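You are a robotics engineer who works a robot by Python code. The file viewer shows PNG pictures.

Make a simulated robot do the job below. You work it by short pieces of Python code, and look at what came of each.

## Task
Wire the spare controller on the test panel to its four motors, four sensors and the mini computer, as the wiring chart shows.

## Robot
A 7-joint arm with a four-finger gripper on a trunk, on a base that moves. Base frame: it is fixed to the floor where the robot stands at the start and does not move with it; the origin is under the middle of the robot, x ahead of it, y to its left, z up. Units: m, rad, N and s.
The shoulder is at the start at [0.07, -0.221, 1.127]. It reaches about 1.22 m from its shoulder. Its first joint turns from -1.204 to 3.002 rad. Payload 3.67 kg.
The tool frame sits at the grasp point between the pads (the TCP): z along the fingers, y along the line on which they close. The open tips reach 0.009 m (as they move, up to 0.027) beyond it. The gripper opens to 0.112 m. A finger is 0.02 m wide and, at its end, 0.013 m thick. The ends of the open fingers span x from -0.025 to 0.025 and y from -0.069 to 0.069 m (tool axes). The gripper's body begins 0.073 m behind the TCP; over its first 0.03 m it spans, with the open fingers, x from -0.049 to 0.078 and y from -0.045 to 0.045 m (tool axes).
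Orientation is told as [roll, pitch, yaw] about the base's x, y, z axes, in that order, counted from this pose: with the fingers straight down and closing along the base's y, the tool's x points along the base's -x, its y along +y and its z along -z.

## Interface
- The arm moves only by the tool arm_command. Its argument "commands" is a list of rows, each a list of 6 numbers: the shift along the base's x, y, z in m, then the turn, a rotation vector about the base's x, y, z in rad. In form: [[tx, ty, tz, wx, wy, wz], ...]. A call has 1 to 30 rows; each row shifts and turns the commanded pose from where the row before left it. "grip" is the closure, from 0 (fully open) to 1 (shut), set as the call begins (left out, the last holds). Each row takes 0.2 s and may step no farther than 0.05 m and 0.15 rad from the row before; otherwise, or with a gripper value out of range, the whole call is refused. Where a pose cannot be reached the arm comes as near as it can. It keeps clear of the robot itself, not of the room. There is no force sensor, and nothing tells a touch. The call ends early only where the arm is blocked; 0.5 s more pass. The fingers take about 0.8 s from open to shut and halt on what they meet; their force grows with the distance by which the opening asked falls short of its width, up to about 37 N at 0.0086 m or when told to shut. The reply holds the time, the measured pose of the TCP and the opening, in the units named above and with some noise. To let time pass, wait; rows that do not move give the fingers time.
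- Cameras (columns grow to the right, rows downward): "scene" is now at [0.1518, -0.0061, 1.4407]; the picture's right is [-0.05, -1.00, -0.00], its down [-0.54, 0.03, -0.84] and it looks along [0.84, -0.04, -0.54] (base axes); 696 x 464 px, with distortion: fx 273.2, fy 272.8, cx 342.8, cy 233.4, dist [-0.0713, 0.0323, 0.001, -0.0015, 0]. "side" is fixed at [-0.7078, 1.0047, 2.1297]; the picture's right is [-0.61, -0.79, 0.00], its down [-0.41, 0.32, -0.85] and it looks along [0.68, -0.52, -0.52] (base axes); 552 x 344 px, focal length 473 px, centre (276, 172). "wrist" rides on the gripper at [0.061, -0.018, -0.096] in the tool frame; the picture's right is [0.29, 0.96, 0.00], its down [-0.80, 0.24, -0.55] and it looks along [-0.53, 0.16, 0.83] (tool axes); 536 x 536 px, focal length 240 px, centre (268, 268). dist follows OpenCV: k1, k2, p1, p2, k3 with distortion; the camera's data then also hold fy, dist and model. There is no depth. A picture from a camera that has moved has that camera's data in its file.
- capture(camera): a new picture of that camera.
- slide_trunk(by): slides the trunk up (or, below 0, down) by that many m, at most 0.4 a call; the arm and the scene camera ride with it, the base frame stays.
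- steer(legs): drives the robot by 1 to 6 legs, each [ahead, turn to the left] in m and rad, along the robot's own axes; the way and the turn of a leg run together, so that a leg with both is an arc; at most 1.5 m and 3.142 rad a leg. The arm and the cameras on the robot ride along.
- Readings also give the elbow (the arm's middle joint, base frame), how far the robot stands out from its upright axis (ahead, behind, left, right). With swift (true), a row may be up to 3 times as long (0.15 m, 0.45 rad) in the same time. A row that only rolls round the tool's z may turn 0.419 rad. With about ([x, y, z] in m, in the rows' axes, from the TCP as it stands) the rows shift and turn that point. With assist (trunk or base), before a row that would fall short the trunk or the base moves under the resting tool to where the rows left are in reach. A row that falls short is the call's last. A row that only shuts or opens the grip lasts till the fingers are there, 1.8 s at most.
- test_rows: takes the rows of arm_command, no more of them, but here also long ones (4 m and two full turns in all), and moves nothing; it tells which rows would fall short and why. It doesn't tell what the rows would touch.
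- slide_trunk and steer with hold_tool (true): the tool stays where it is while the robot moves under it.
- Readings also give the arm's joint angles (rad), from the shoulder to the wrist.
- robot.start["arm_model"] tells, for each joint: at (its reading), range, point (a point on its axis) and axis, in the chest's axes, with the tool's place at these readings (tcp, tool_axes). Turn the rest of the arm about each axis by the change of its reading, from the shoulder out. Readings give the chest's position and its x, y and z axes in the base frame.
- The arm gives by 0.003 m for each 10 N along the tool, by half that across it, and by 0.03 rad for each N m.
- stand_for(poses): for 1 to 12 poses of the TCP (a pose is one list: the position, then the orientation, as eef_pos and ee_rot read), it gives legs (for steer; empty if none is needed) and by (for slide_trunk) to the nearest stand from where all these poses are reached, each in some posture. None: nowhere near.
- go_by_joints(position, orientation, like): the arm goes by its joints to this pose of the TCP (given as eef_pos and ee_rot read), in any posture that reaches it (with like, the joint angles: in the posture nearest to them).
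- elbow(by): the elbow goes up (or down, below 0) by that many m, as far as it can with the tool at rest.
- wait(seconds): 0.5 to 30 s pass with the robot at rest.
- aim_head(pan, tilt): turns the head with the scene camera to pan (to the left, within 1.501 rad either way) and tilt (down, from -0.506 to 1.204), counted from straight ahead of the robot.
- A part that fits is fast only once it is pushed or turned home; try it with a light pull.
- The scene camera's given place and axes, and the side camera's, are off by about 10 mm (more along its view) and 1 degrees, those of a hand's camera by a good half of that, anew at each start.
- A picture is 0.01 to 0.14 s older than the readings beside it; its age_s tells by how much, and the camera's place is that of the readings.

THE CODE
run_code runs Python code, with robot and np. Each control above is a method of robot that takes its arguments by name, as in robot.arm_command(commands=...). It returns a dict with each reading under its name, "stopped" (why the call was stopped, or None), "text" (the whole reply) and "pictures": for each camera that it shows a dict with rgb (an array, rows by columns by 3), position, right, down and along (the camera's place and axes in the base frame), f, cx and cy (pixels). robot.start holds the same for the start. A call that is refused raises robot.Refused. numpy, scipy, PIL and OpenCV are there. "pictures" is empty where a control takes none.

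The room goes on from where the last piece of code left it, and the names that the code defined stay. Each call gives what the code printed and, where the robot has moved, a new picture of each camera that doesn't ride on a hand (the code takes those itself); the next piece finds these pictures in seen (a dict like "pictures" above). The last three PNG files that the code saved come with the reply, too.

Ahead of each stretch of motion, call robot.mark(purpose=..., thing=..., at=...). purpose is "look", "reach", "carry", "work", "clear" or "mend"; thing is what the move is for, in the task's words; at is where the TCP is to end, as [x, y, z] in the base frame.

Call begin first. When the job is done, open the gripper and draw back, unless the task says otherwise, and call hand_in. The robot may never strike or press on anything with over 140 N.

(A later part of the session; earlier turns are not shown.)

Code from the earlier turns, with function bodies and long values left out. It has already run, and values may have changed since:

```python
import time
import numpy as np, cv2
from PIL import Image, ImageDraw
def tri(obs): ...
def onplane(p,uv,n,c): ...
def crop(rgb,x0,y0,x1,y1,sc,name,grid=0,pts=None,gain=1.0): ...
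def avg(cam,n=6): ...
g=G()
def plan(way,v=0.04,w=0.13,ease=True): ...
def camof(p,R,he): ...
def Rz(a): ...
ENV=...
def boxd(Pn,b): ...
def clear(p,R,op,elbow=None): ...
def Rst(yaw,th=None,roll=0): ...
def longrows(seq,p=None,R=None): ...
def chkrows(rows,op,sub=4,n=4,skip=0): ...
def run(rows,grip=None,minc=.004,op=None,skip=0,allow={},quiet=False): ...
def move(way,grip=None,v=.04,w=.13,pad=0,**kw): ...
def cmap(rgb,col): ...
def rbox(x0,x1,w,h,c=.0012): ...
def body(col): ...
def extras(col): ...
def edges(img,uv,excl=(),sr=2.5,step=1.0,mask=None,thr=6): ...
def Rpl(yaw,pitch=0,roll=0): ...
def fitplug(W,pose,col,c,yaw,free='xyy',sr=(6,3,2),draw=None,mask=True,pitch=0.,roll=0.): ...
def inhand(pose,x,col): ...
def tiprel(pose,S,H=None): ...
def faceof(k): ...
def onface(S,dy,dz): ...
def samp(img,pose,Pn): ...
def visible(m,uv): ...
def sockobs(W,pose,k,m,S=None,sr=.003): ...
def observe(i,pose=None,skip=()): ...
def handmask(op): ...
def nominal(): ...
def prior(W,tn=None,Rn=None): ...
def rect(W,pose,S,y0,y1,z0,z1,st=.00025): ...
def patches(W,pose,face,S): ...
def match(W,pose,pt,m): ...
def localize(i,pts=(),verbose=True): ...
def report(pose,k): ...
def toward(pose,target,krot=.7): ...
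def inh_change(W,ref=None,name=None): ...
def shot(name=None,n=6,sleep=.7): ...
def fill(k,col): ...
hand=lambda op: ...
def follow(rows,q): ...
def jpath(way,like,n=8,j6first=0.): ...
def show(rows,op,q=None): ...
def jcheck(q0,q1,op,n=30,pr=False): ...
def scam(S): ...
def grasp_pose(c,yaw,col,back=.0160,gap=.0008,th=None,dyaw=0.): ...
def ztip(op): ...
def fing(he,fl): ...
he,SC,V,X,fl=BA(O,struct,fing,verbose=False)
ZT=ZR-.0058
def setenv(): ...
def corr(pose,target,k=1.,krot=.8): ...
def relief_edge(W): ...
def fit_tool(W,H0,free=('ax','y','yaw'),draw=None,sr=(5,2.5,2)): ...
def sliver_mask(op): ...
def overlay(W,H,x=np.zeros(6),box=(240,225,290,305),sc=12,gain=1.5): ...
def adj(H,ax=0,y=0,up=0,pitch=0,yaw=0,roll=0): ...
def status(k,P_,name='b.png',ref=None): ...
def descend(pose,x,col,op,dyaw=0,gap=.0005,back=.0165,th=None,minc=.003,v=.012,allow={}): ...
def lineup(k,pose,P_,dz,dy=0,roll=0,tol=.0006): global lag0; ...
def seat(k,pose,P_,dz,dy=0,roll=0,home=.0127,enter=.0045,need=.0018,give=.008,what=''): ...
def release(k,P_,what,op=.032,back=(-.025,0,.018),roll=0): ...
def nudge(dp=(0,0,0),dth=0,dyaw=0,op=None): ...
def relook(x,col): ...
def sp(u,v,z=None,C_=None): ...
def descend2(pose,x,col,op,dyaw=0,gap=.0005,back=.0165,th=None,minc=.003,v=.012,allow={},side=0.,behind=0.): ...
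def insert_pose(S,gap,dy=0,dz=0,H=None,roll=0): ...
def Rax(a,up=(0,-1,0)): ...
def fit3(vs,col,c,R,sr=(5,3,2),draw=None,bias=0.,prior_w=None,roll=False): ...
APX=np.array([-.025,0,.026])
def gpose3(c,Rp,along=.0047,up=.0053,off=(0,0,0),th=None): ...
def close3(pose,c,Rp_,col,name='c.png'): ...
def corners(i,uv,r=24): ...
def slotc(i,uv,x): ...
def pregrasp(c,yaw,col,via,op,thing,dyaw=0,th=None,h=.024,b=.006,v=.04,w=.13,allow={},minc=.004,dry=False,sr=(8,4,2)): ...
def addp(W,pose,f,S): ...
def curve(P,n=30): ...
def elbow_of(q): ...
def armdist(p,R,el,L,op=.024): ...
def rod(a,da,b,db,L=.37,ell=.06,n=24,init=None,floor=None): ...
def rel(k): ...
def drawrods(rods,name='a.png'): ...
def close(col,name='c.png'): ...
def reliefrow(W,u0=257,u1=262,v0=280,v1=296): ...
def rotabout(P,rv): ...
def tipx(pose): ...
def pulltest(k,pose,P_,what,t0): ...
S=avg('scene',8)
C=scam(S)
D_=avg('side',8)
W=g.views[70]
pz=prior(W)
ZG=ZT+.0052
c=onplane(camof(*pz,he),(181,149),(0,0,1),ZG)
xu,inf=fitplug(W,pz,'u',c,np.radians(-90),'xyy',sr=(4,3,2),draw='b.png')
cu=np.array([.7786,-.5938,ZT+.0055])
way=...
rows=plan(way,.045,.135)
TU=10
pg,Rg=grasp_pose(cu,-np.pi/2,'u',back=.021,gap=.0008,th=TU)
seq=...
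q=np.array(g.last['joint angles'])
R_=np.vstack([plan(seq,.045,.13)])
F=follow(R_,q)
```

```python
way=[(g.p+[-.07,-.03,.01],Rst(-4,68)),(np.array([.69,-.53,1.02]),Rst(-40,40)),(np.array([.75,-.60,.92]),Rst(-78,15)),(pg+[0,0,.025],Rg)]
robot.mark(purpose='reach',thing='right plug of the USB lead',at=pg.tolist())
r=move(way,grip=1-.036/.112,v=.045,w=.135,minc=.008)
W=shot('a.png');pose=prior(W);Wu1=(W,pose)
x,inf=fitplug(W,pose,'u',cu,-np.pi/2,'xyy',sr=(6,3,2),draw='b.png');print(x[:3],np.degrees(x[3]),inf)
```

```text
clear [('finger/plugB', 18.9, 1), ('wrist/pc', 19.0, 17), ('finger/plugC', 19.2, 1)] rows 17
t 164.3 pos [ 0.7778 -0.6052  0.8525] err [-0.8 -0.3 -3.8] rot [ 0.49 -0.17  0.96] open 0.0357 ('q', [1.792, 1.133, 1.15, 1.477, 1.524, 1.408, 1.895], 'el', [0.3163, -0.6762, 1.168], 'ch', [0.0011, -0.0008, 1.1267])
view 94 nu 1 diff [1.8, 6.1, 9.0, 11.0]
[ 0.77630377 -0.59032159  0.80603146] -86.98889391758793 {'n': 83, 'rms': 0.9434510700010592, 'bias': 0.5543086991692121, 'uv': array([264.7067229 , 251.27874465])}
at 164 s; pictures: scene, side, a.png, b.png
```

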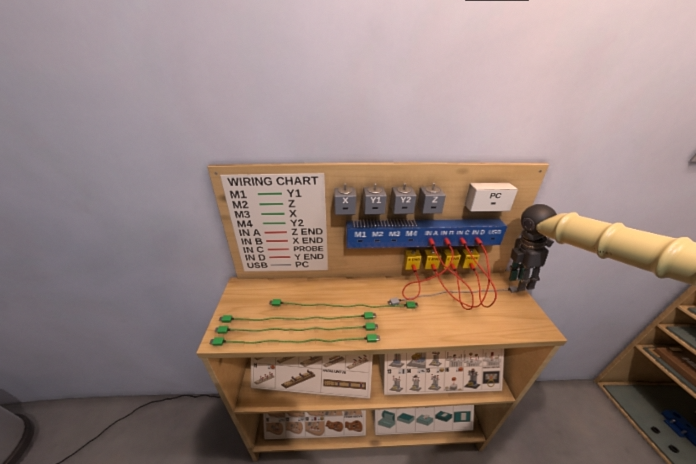

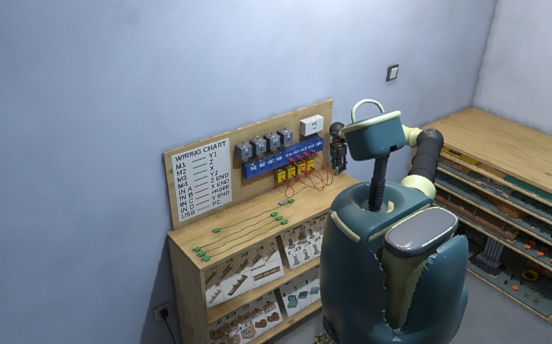

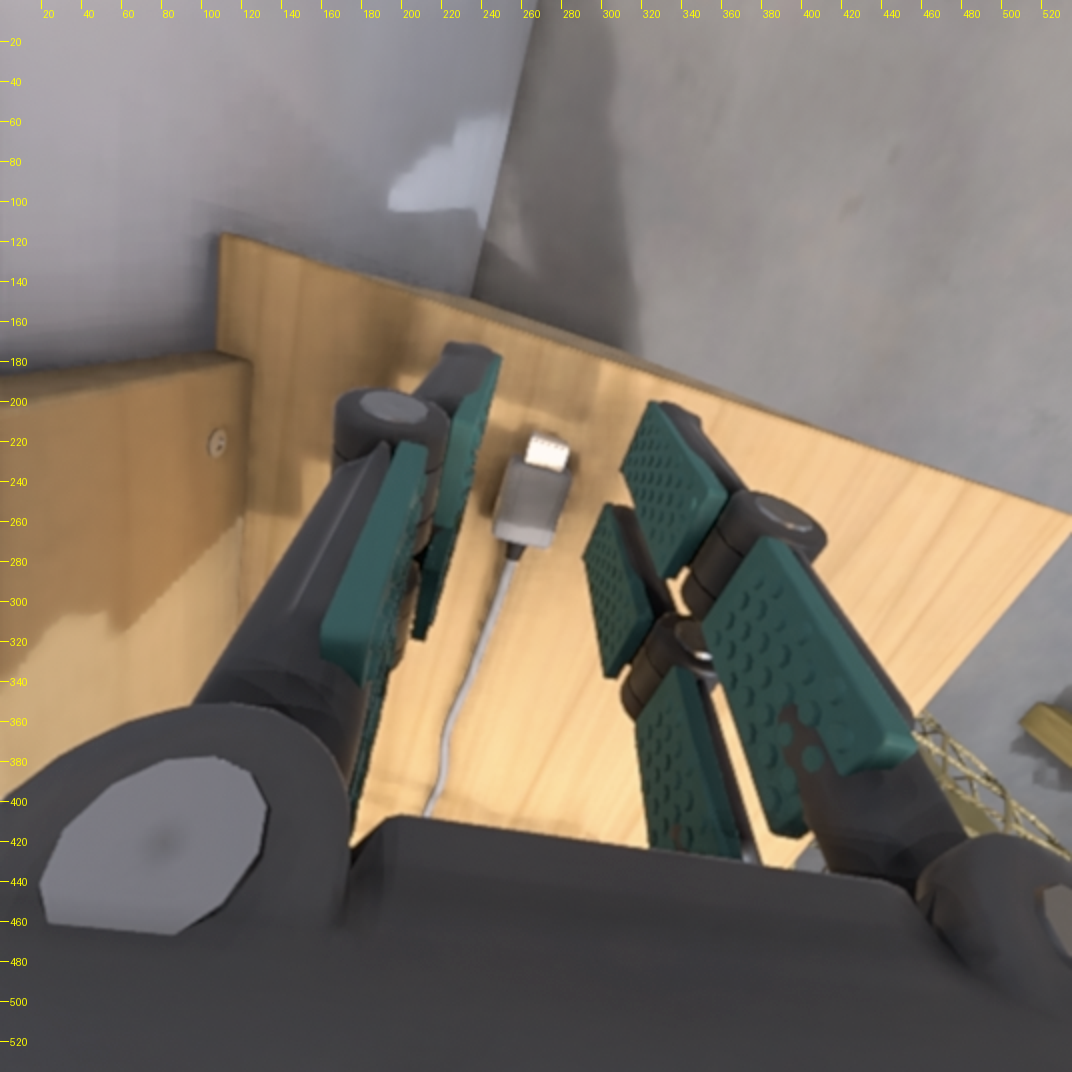

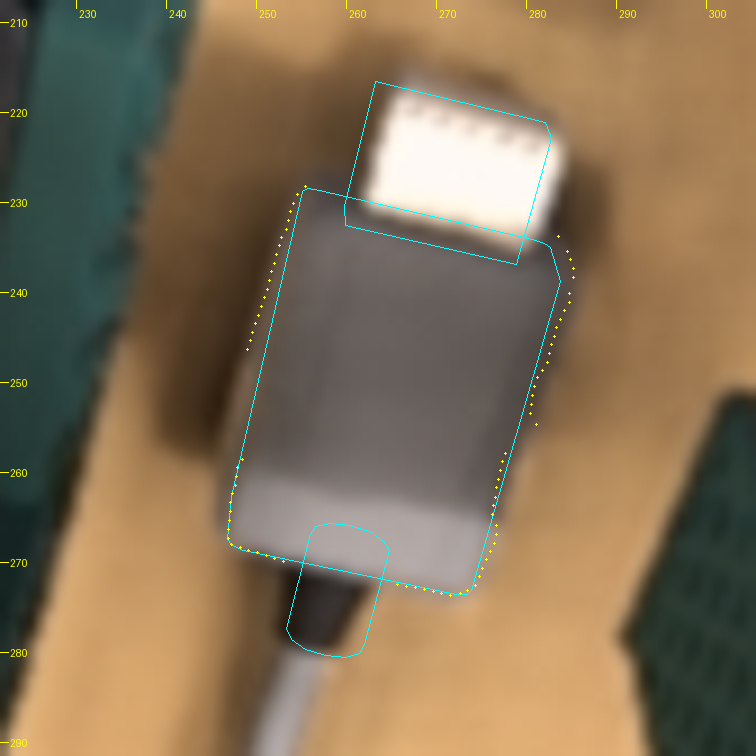

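```python
x[3]=np.radians(-89)
pose,xg,d,dy_=descend2(pose,x,'u',.036,back=.021,gap=.0015,th=TU);Wu2=(g.views[-1],pose)
```

```text
clear [('finger/table', 3.6, 3), ('wrist/ctrl', 17.2, 3), ('wrist/pc', 17.9, 1)] rows 3
t 165.9 pos [ 0.7763 -0.6027  0.8349] err [-1.  -0.7  0.3] rot [ 0.49 -0.22  0.95] open 0.0357 ('q', [1.775, 1.131, 1.136, 1.485, 1.511, 1.384, 1.911], 'el', [0.3232, -0.68, 1.1638], 'ch', [0.0011, -0.0011, 1.1267])
view 95 nu 1 diff [3.6, 1.3, 5.3, 6.6]
pose-target [-1.1 -0.8  2.6] [ 0.04 -0.1  -0.06]
centre from apex (along, side, up) mm [7.75 1.71 1.34] dyaw -4.6 free z 10.25 n 80 rms 0.76
at 166 s; pictures: scene, side, b.png
```

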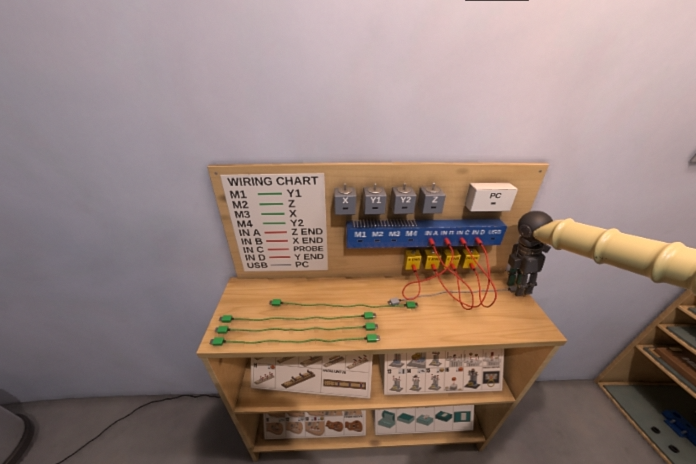

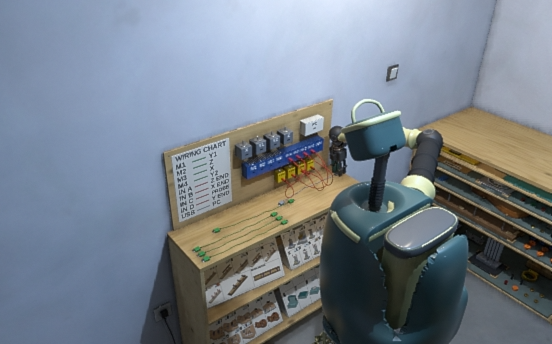

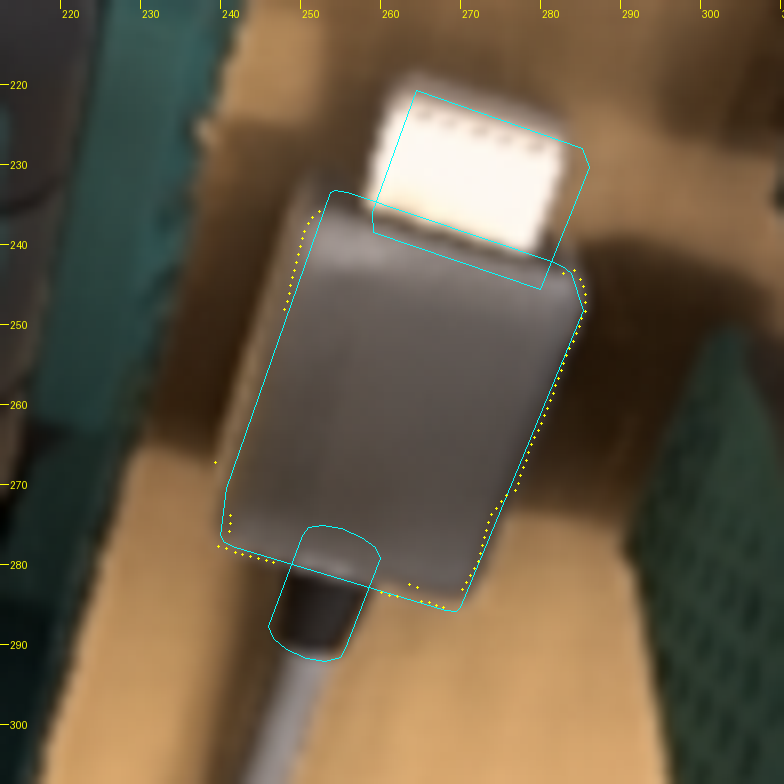

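```python
r=move([nudge([.0008,0,-.0026])],allow={('finger','table'):-.001},quiet=True)
Wb=shot(sleep=.3);Wu3=(Wb,prior(Wb))
r=run(np.zeros((1,6)),grip=1,minc=-1,quiet=True);W=shot('a.png',sleep=.3);g.ref=W
pose=prior(W);print('apex above shelf',((pose[0]+pose[1]@APX)[2]-ZT)*1e3)
```

```text
t 166.5 pos [ 0.7767 -0.6024  0.8311] err [-1.4 -0.4 -0.9] rot [ 0.49 -0.22  0.95] open 0.0357 
view 96 nu 1 diff [9.7, 0.9, 12.2, 6.3]
t 167.1 pos [ 0.7774 -0.6033  0.8321] err [-0.7 -1.3  0.1] rot [ 0.6  -0.22  0.95] open 0.0204 
view 97 nu 1 diff [6.4, 12.0, 4.0, 6.4]
apex above shelf 1.0788431705862633
at 167 s; pictures: scene, side, a.png
```

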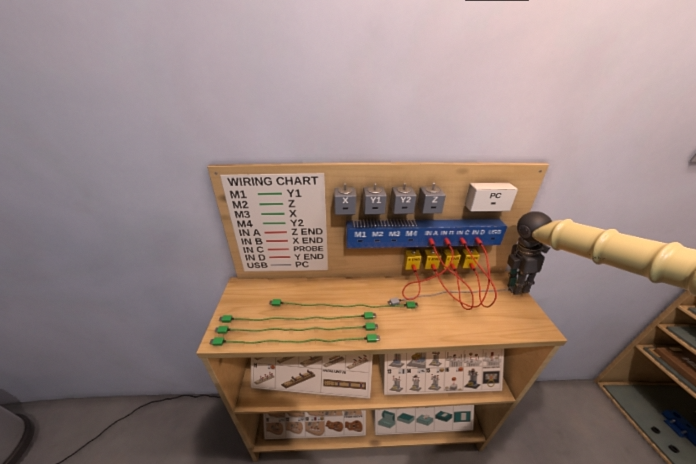

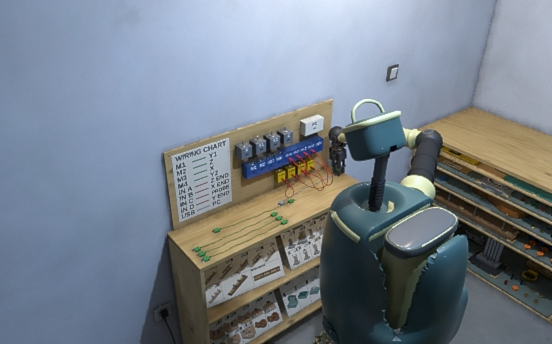

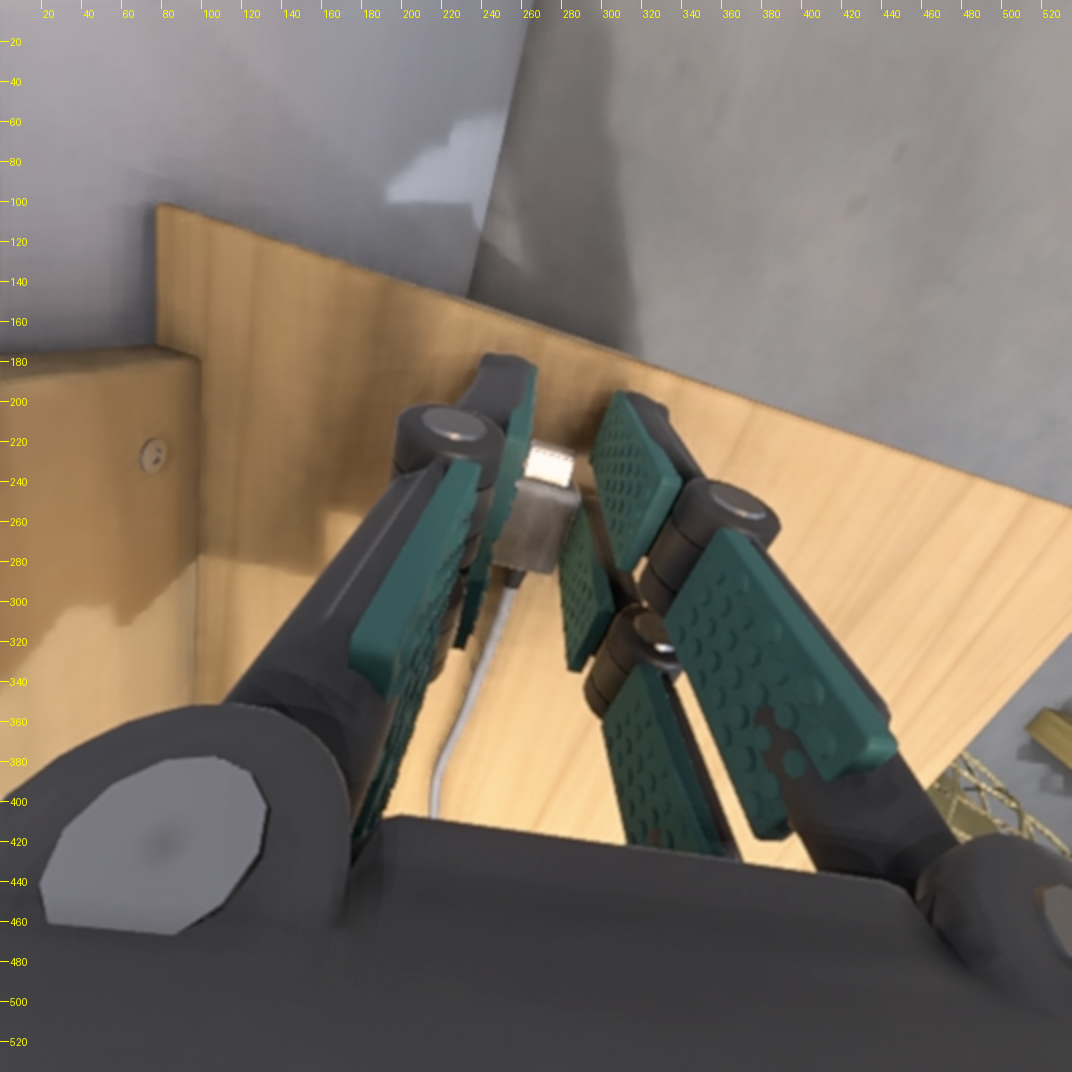

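```python
robot.mark(purpose='carry',thing='USB lead, drawn out from under the red leads',at=[.71,-.85,.95])
r=move([(g.p+[0,-.02,.008],g.R),(np.array([.772,-.735,.85]),Rst(-91,TU))],v=.025,allow={('finger','table'):0},quiet=True)
def look(box=(370,230,570,360),sc=7,name='a.png',n=4):
    global S,C
    S=avg('scene',n);C=scam(S);crop(S['rgb'],*box,sc,name,10,gain=1.3)
look()
```

```text
t 169.7 pos [ 0.772  -0.7342  0.8516] err [0.  0.8 1.6] rot [ 0.49 -0.4   1.02] open 0.0202
at 170 s; pictures: scene, side, a.png
```

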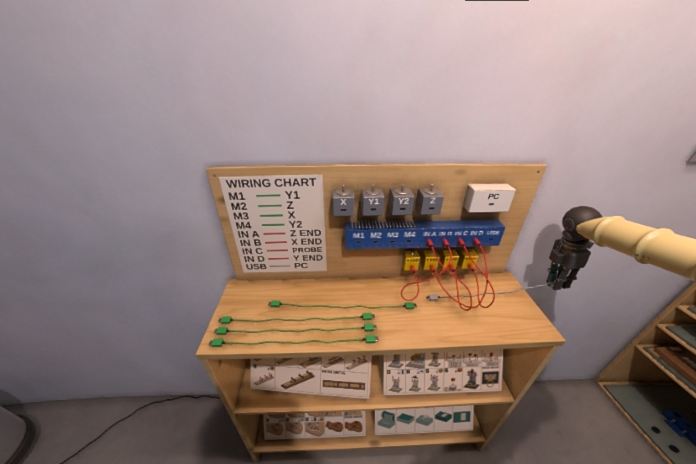

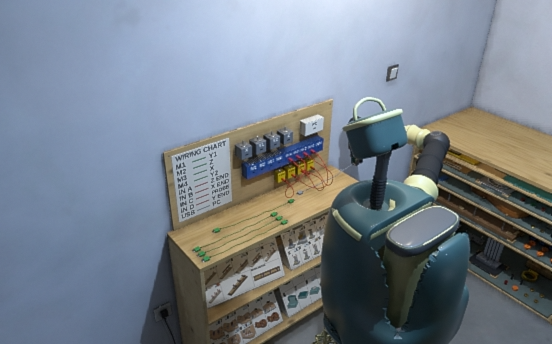

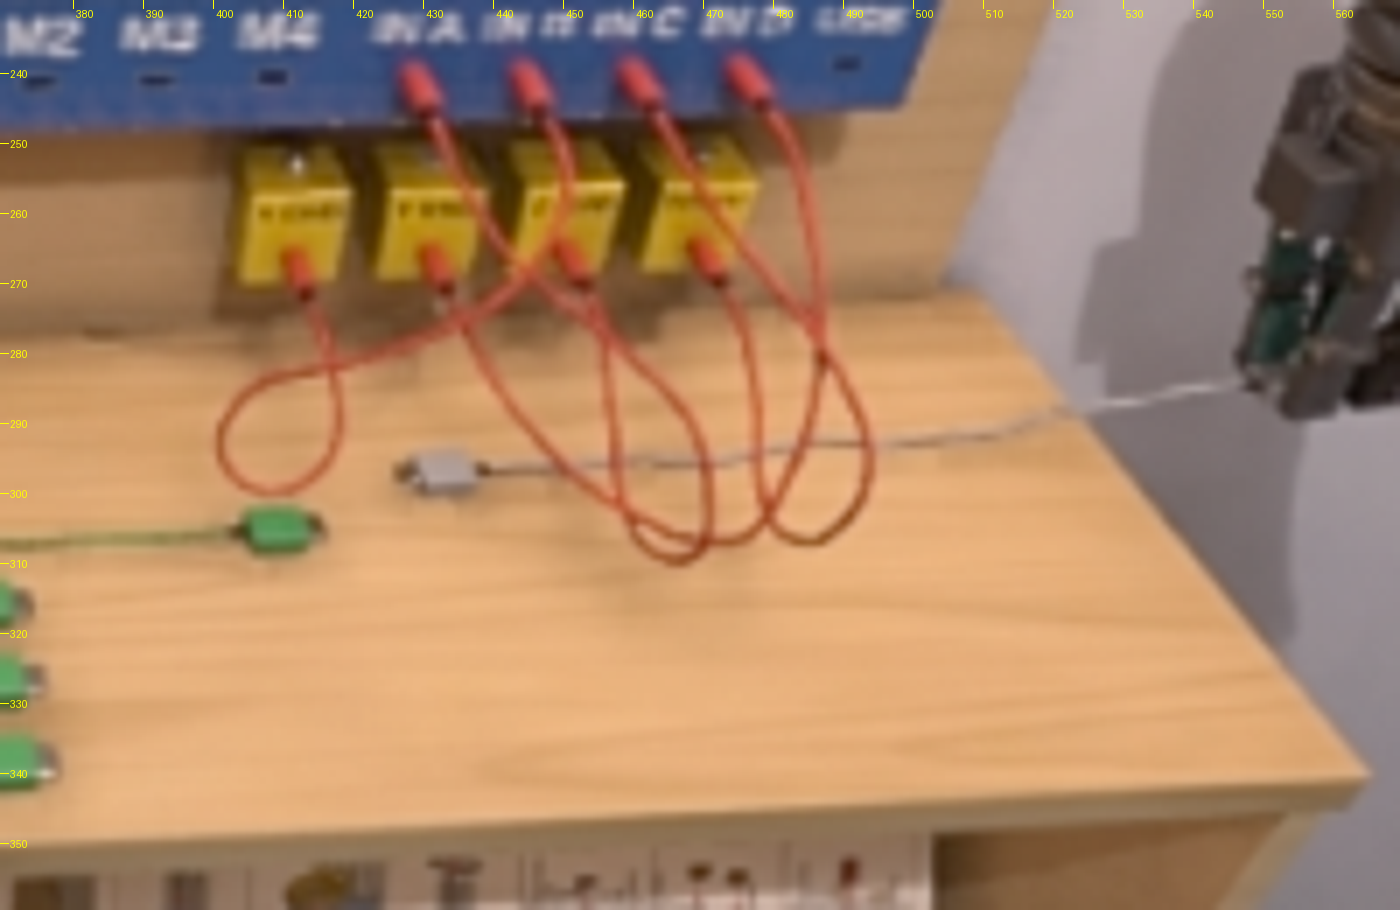

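```python
way=[(np.array([.755,-.82,.885]),Rst(-92,TU)),(np.array([.72,-.875,.95]),Rst(-92,TU+2)),(np.array([.68,-.865,1.05]),Rst(-88,18)),(np.array([.65,-.78,1.17]),Rst(-80,28)),(np.array([.635,-.66,1.235]),Rst(-72,36))]
r=move(way,v=.03)
time.sleep(.3);look((370,130,620,360),5)
```

```text
clear [('wrist/panel', 75.8, 1), ('forearm/panel', 77.4, 1), ('finger/table', 81.6, 1)] rows 21
t 174.9 pos [ 0.633  -0.6608  1.2337] err [-2.  -0.8 -1.3] rot [0.52 0.32 0.82] open 0.0202 ('q', [2.327, 1.34, 1.274, 1.815, 1.176, 1.983, 1.477], 'el', [0.1897, -0.7186, 1.2256], 'ch', [-0.0003, -0.0014, 1.13])
at 175 s; pictures: scene, side, a.png
```

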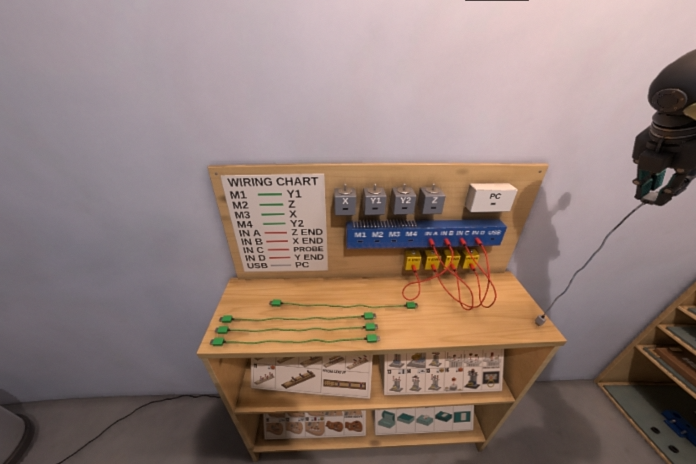

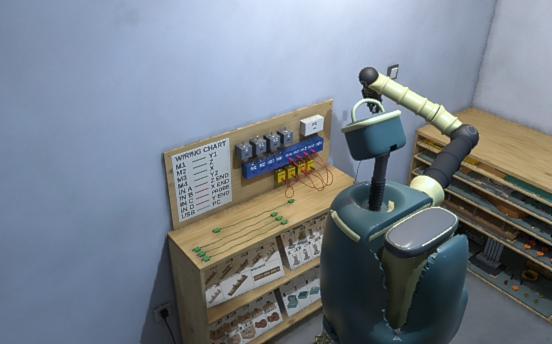

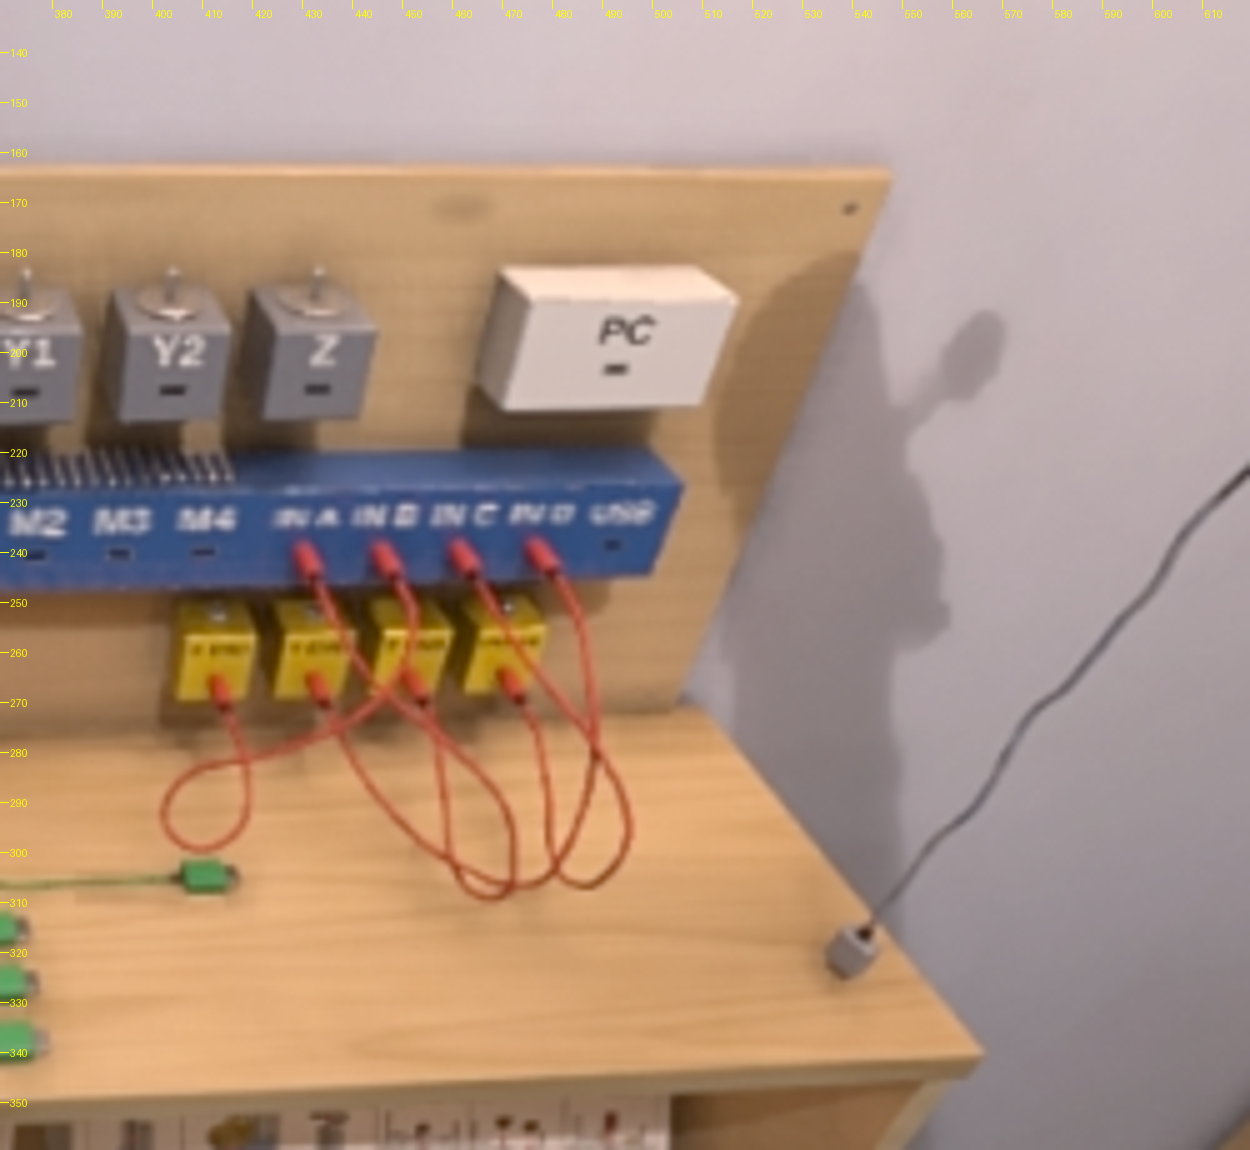

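```python
way=[(np.array([.633,-.62,1.258]),Rst(-71,32)),(np.array([.632,-.45,1.265]),Rst(-70,25)),(np.array([.632,-.285,1.258]),Rst(-70,20))]
rows=plan(way,.032,.1);show(rows,.02,np.array(g.last['joint angles']))
robot.mark(purpose='carry',thing='USB lead, laid in the free lane at the front',at=[.655,-.60,.832])
r=run(rows)
ims=[]
for i in range(3):
    P=robot.capture(camera='scene')['pictures']['scene'];ims.append(np.array(crop(P['rgb'],360,200,480,360,4,None,20,gain=1.3)))
Image.fromarray(np.hstack(ims)).save('a.png')
```

```text
13 every row is in reach [(('finger', 'mot'), 177, 13), (('finger', 'pc'), 183, 10), (('knuckle', 'mot'), 200, 13)]
[[2.34 1.31 1.28 1.81 1.22 2.01 1.5  0.  ]
 [2.46 1.21 1.16 1.85 1.45 2.01 1.67 0.  ]
 [2.44 1.1  1.19 1.89 1.62 2.   1.85 0.  ]
 [2.41 0.98 1.23 1.92 1.76 1.96 2.03 0.  ]
 [2.38 0.87 1.26 1.92 1.86 1.91 2.16 0.  ]]
clear [('finger/mot', 177.4, 13), ('finger/pc', 183.3, 10), ('knuckle/mot', 200.0, 13)] rows 13
t 178.8 pos [ 0.6325 -0.2856  1.2583] err [ 0.5 -0.6  0.3] rot [ 0.35 -0.1   0.83] open 0.0202 ('q', [2.543, 0.829, 1.04, 1.927, 1.927, 1.782, 2.105], 'el', [0.297, -0.583, 1.43], 'ch', [0.0004, -0.0011, 1.13])
at 182 s; pictures: scene, side, a.png
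```

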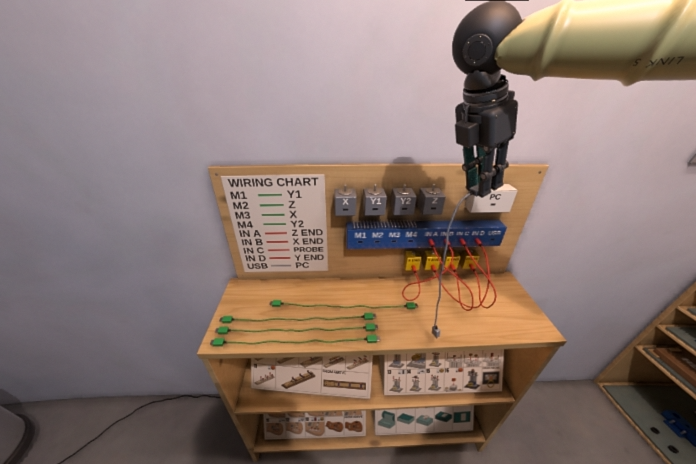

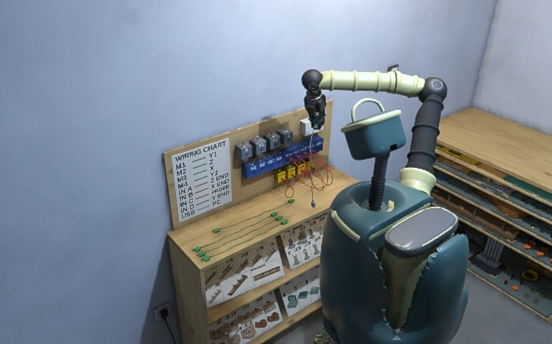

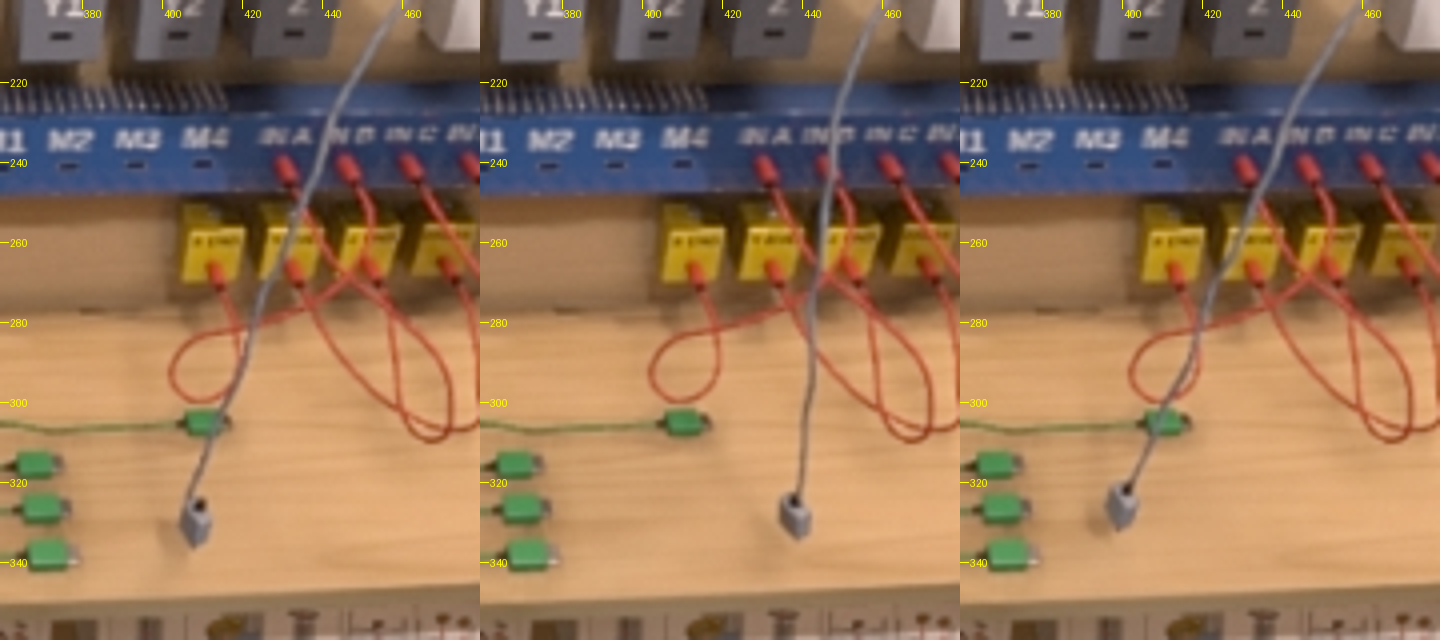

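```python
r=move([(np.array([.636,-.29,1.228]),Rst(-72,19)),(np.array([.638,-.33,1.20]),Rst(-75,17))],v=.012,quiet=True)
look((360,200,520,360),6)
```

```text
t 187.7 pos [ 0.6374 -0.3308  1.1992] err [-0.6 -0.8 -0.8] rot [ 0.43 -0.11  1.12] open 0.0202
at 188 s; pictures: scene, side, a.png
```

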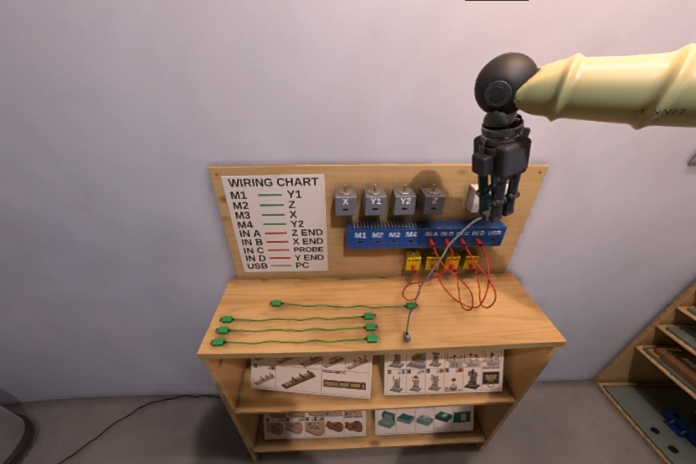

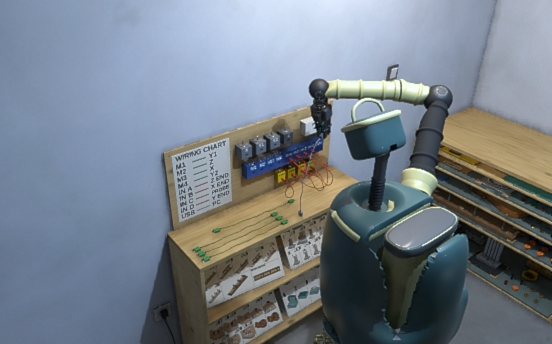

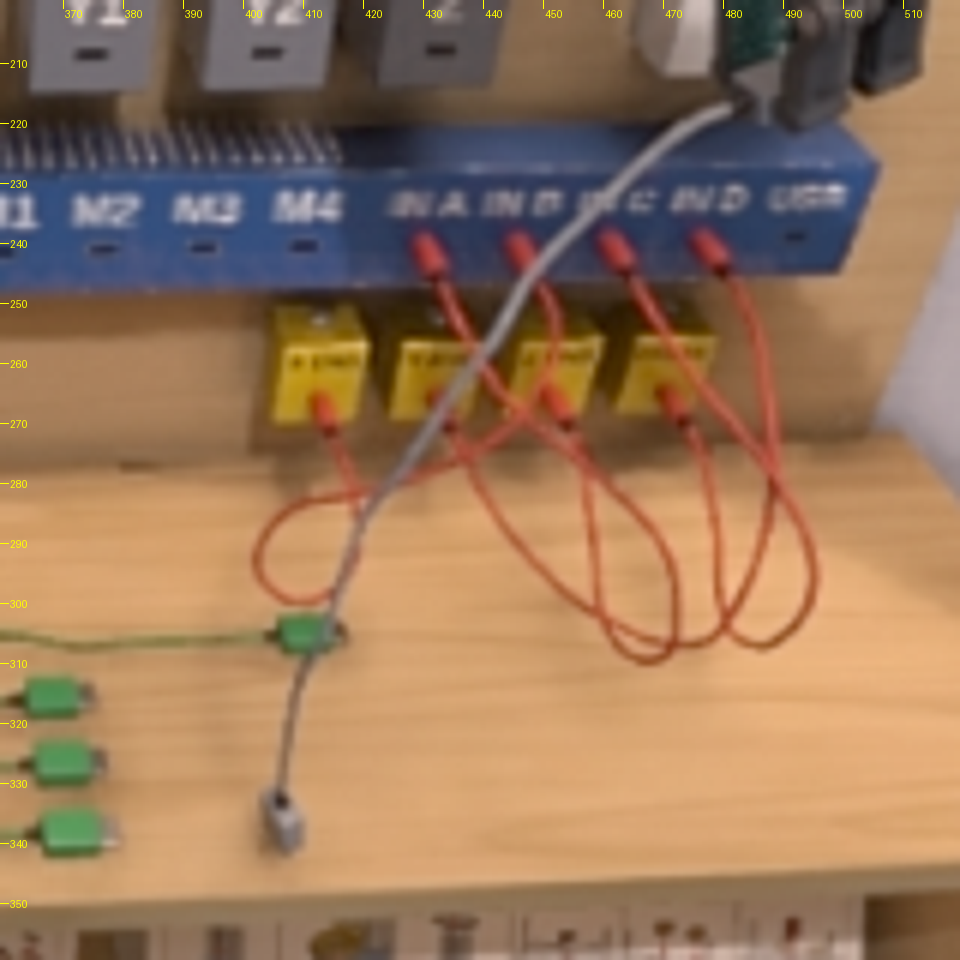

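```python
print(sp(407.5,341,ZT))
pf,Rf=grasp_pose([.69,-.603,ZG],np.radians(-56),'u',back=.020,gap=.0018,th=TU)
way=[(np.array([.638,-.435,1.168]),Rst(-80,14)),(np.array([.648,-.535,1.076]),Rst(-80,11)),(np.array([.668,-.596,.957]),Rst(-70,10)),(pf+[-.002,0,.02],Rst(-58,TU)),(pf,Rf)]
r=move(way,v=.028,allow={('finger','table'):0})
look((360,230,580,360),6);W=shot('b.png',sleep=.2);pose=prior(W);print('apex above shelf',((pose[0]+pose[1]@APX)[2]-ZT)*1e3)
```

```text
[ 0.60601827 -0.19665909  0.80053146]
clear [('finger/table', 1.7, 20), ('finger/cab', 22.3, 20), ('knuckle/table', 41.1, 20)] rows 20
t 192.0 pos [ 0.6963 -0.6135  0.8324] err [-0.5 -0.5  0.1] rot [ 0.61 -0.13  0.75] open 0.0202 ('q', [2.155, 1.26, 0.686, 1.717, 1.529, 1.19, 1.382], 'el', [0.2352, -0.7099, 1.2045], 'ch', [-0.0006, -0.0005, 1.1302])
view 98 nu 1 diff [8.2, 7.5, 5.9, 0.8]
apex above shelf 1.5964097273001299
at 192 s; pictures: scene, side, a.png, b.png
```

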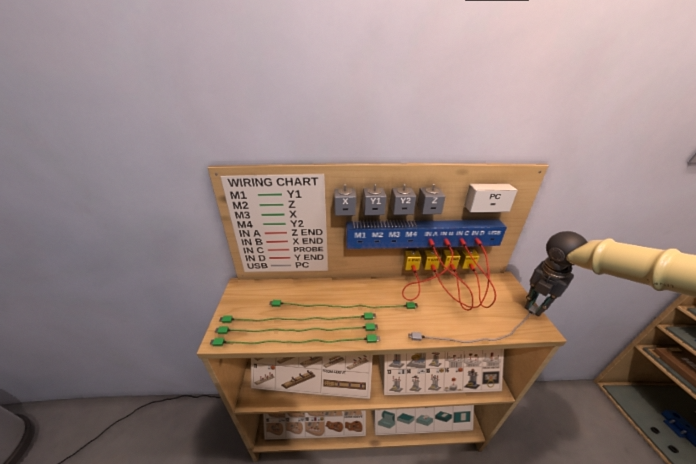

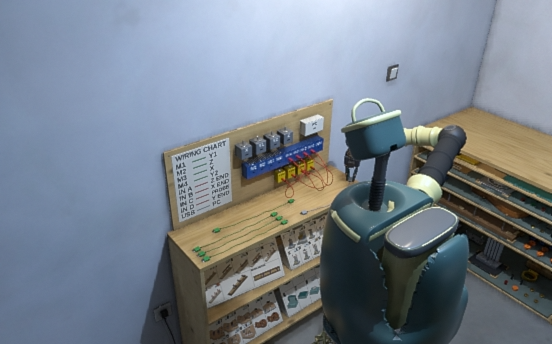

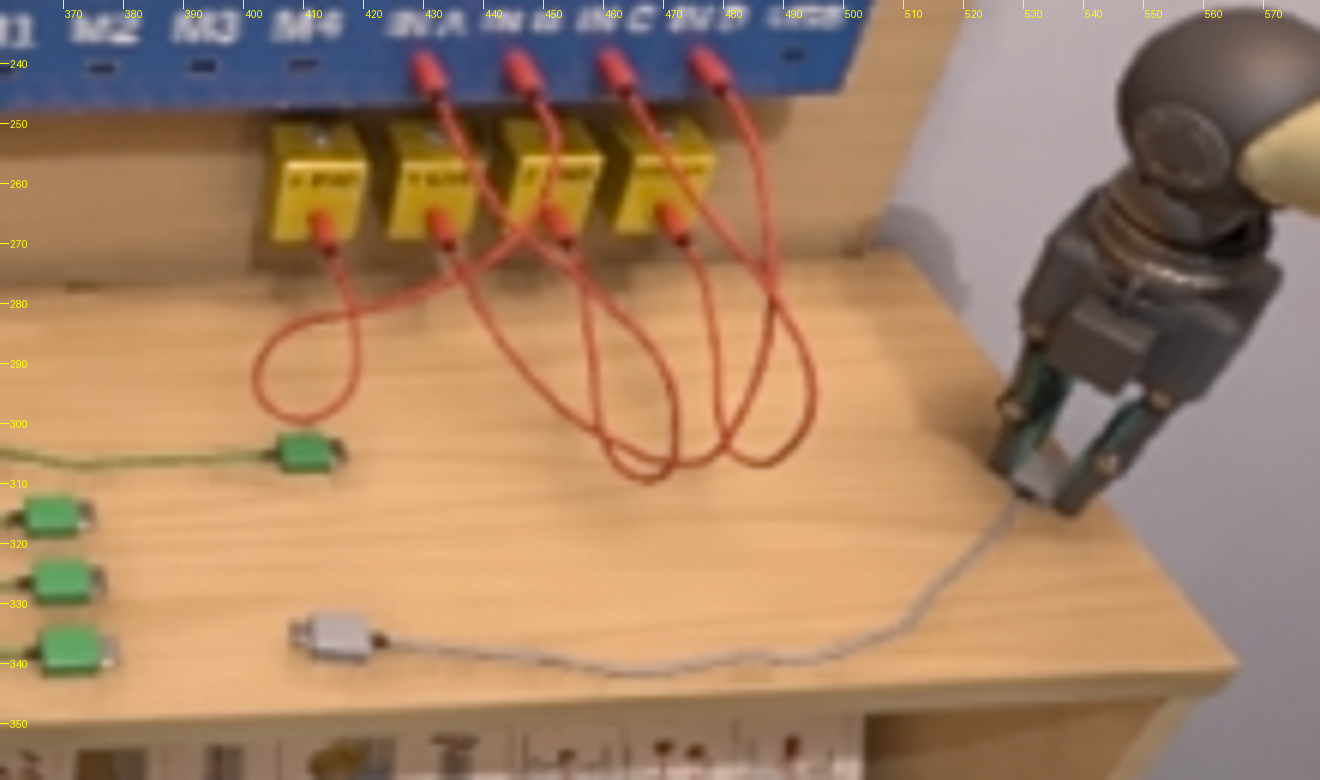

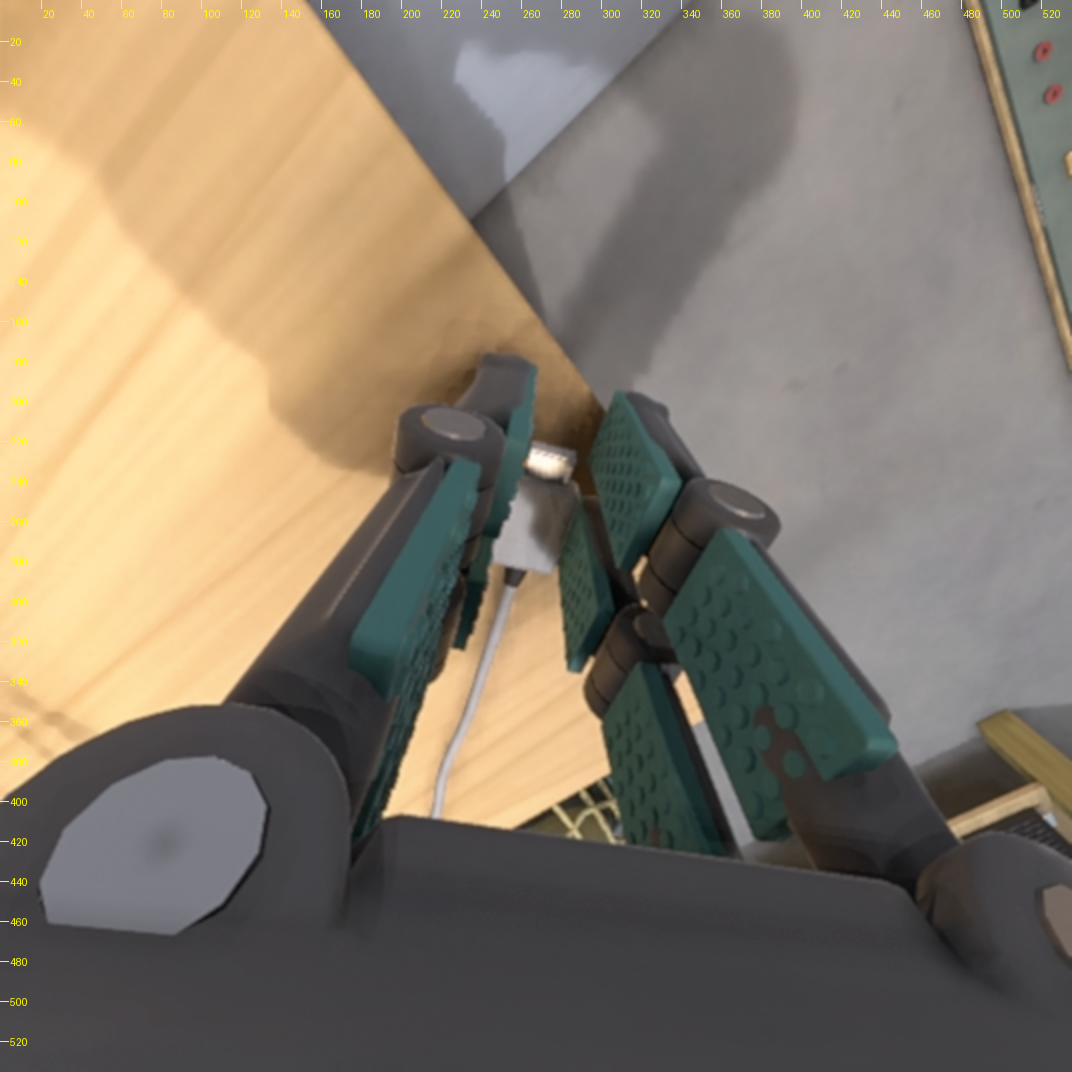

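```python
yw=np.arctan2(pose[1][1,2],pose[1][0,2]);A1=pose[0]+pose[1]@APX;print(np.degrees(yw),A1)
u=Rz(yw)[:,0];cN=np.r_[(A1+u*.008)[:2],ZT+.0055]
way=[nudge(u*.001+[0,0,.003],20,0),nudge(u*.002+[0,0,.004],45,0),nudge(u*.002+[0,0,.0025],63,0)]
robot.mark(purpose='reach',thing='right plug of the USB lead, steep grip',at=way[-1][0].tolist())
rows=np.r_[np.zeros((1,6)),plan(way,w=.13)];show(rows,.034,np.array(g.last['joint angles']))
r=run(rows,grip=1-.034/.112,allow={('finger','table'):0})
pose,xg,d,dy_=relook(np.r_[cN,yw,0,0],'u');Wu4=(g.views[-1],pose)
```

```text
-53.224280170663015 [ 0.68420709 -0.5964942   0.80212787]
11 every row is in reach [(('finger', 'table'), 2, 1), (('palm', 'loops'), 10, 9), (('box', 'table'), 14, 11)]
[[2.16 1.26 0.68 1.72 1.52 1.2  1.4  0.  ]
 [2.19 1.28 0.64 1.9  1.11 1.22 1.69 0.  ]
 [2.14 1.25 0.59 2.04 0.66 1.36 1.99 0.  ]
 [2.02 1.16 0.54 2.08 0.3  1.59 2.25 0.  ]]
clear [('finger/table', 1.5, 1), ('palm/loops', 9.8, 9), ('box/table', 14.1, 11)] rows 11
t 194.8 pos [ 0.676  -0.5832  0.8348] err [-0.9  0.2 -1.5] rot [0.39 1.04 0.94] open 0.034 ('q', [2.0, 1.143, 0.527, 2.086, 0.25, 1.613, 2.264], 'el', [0.2957, -0.6868, 1.1994], 'ch', [0.0003, -0.0002, 1.13])
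view 99 nu 1 diff [8.0, 13.7, 5.1, 12.1]
centre from apex (along, side, up) mm [ 8.88 -1.54  3.12] dyaw 2.9 free z 3.37 n 95 rms 0.63 tilt 72.2
at 195 s; pictures: scene, side, b.png
```

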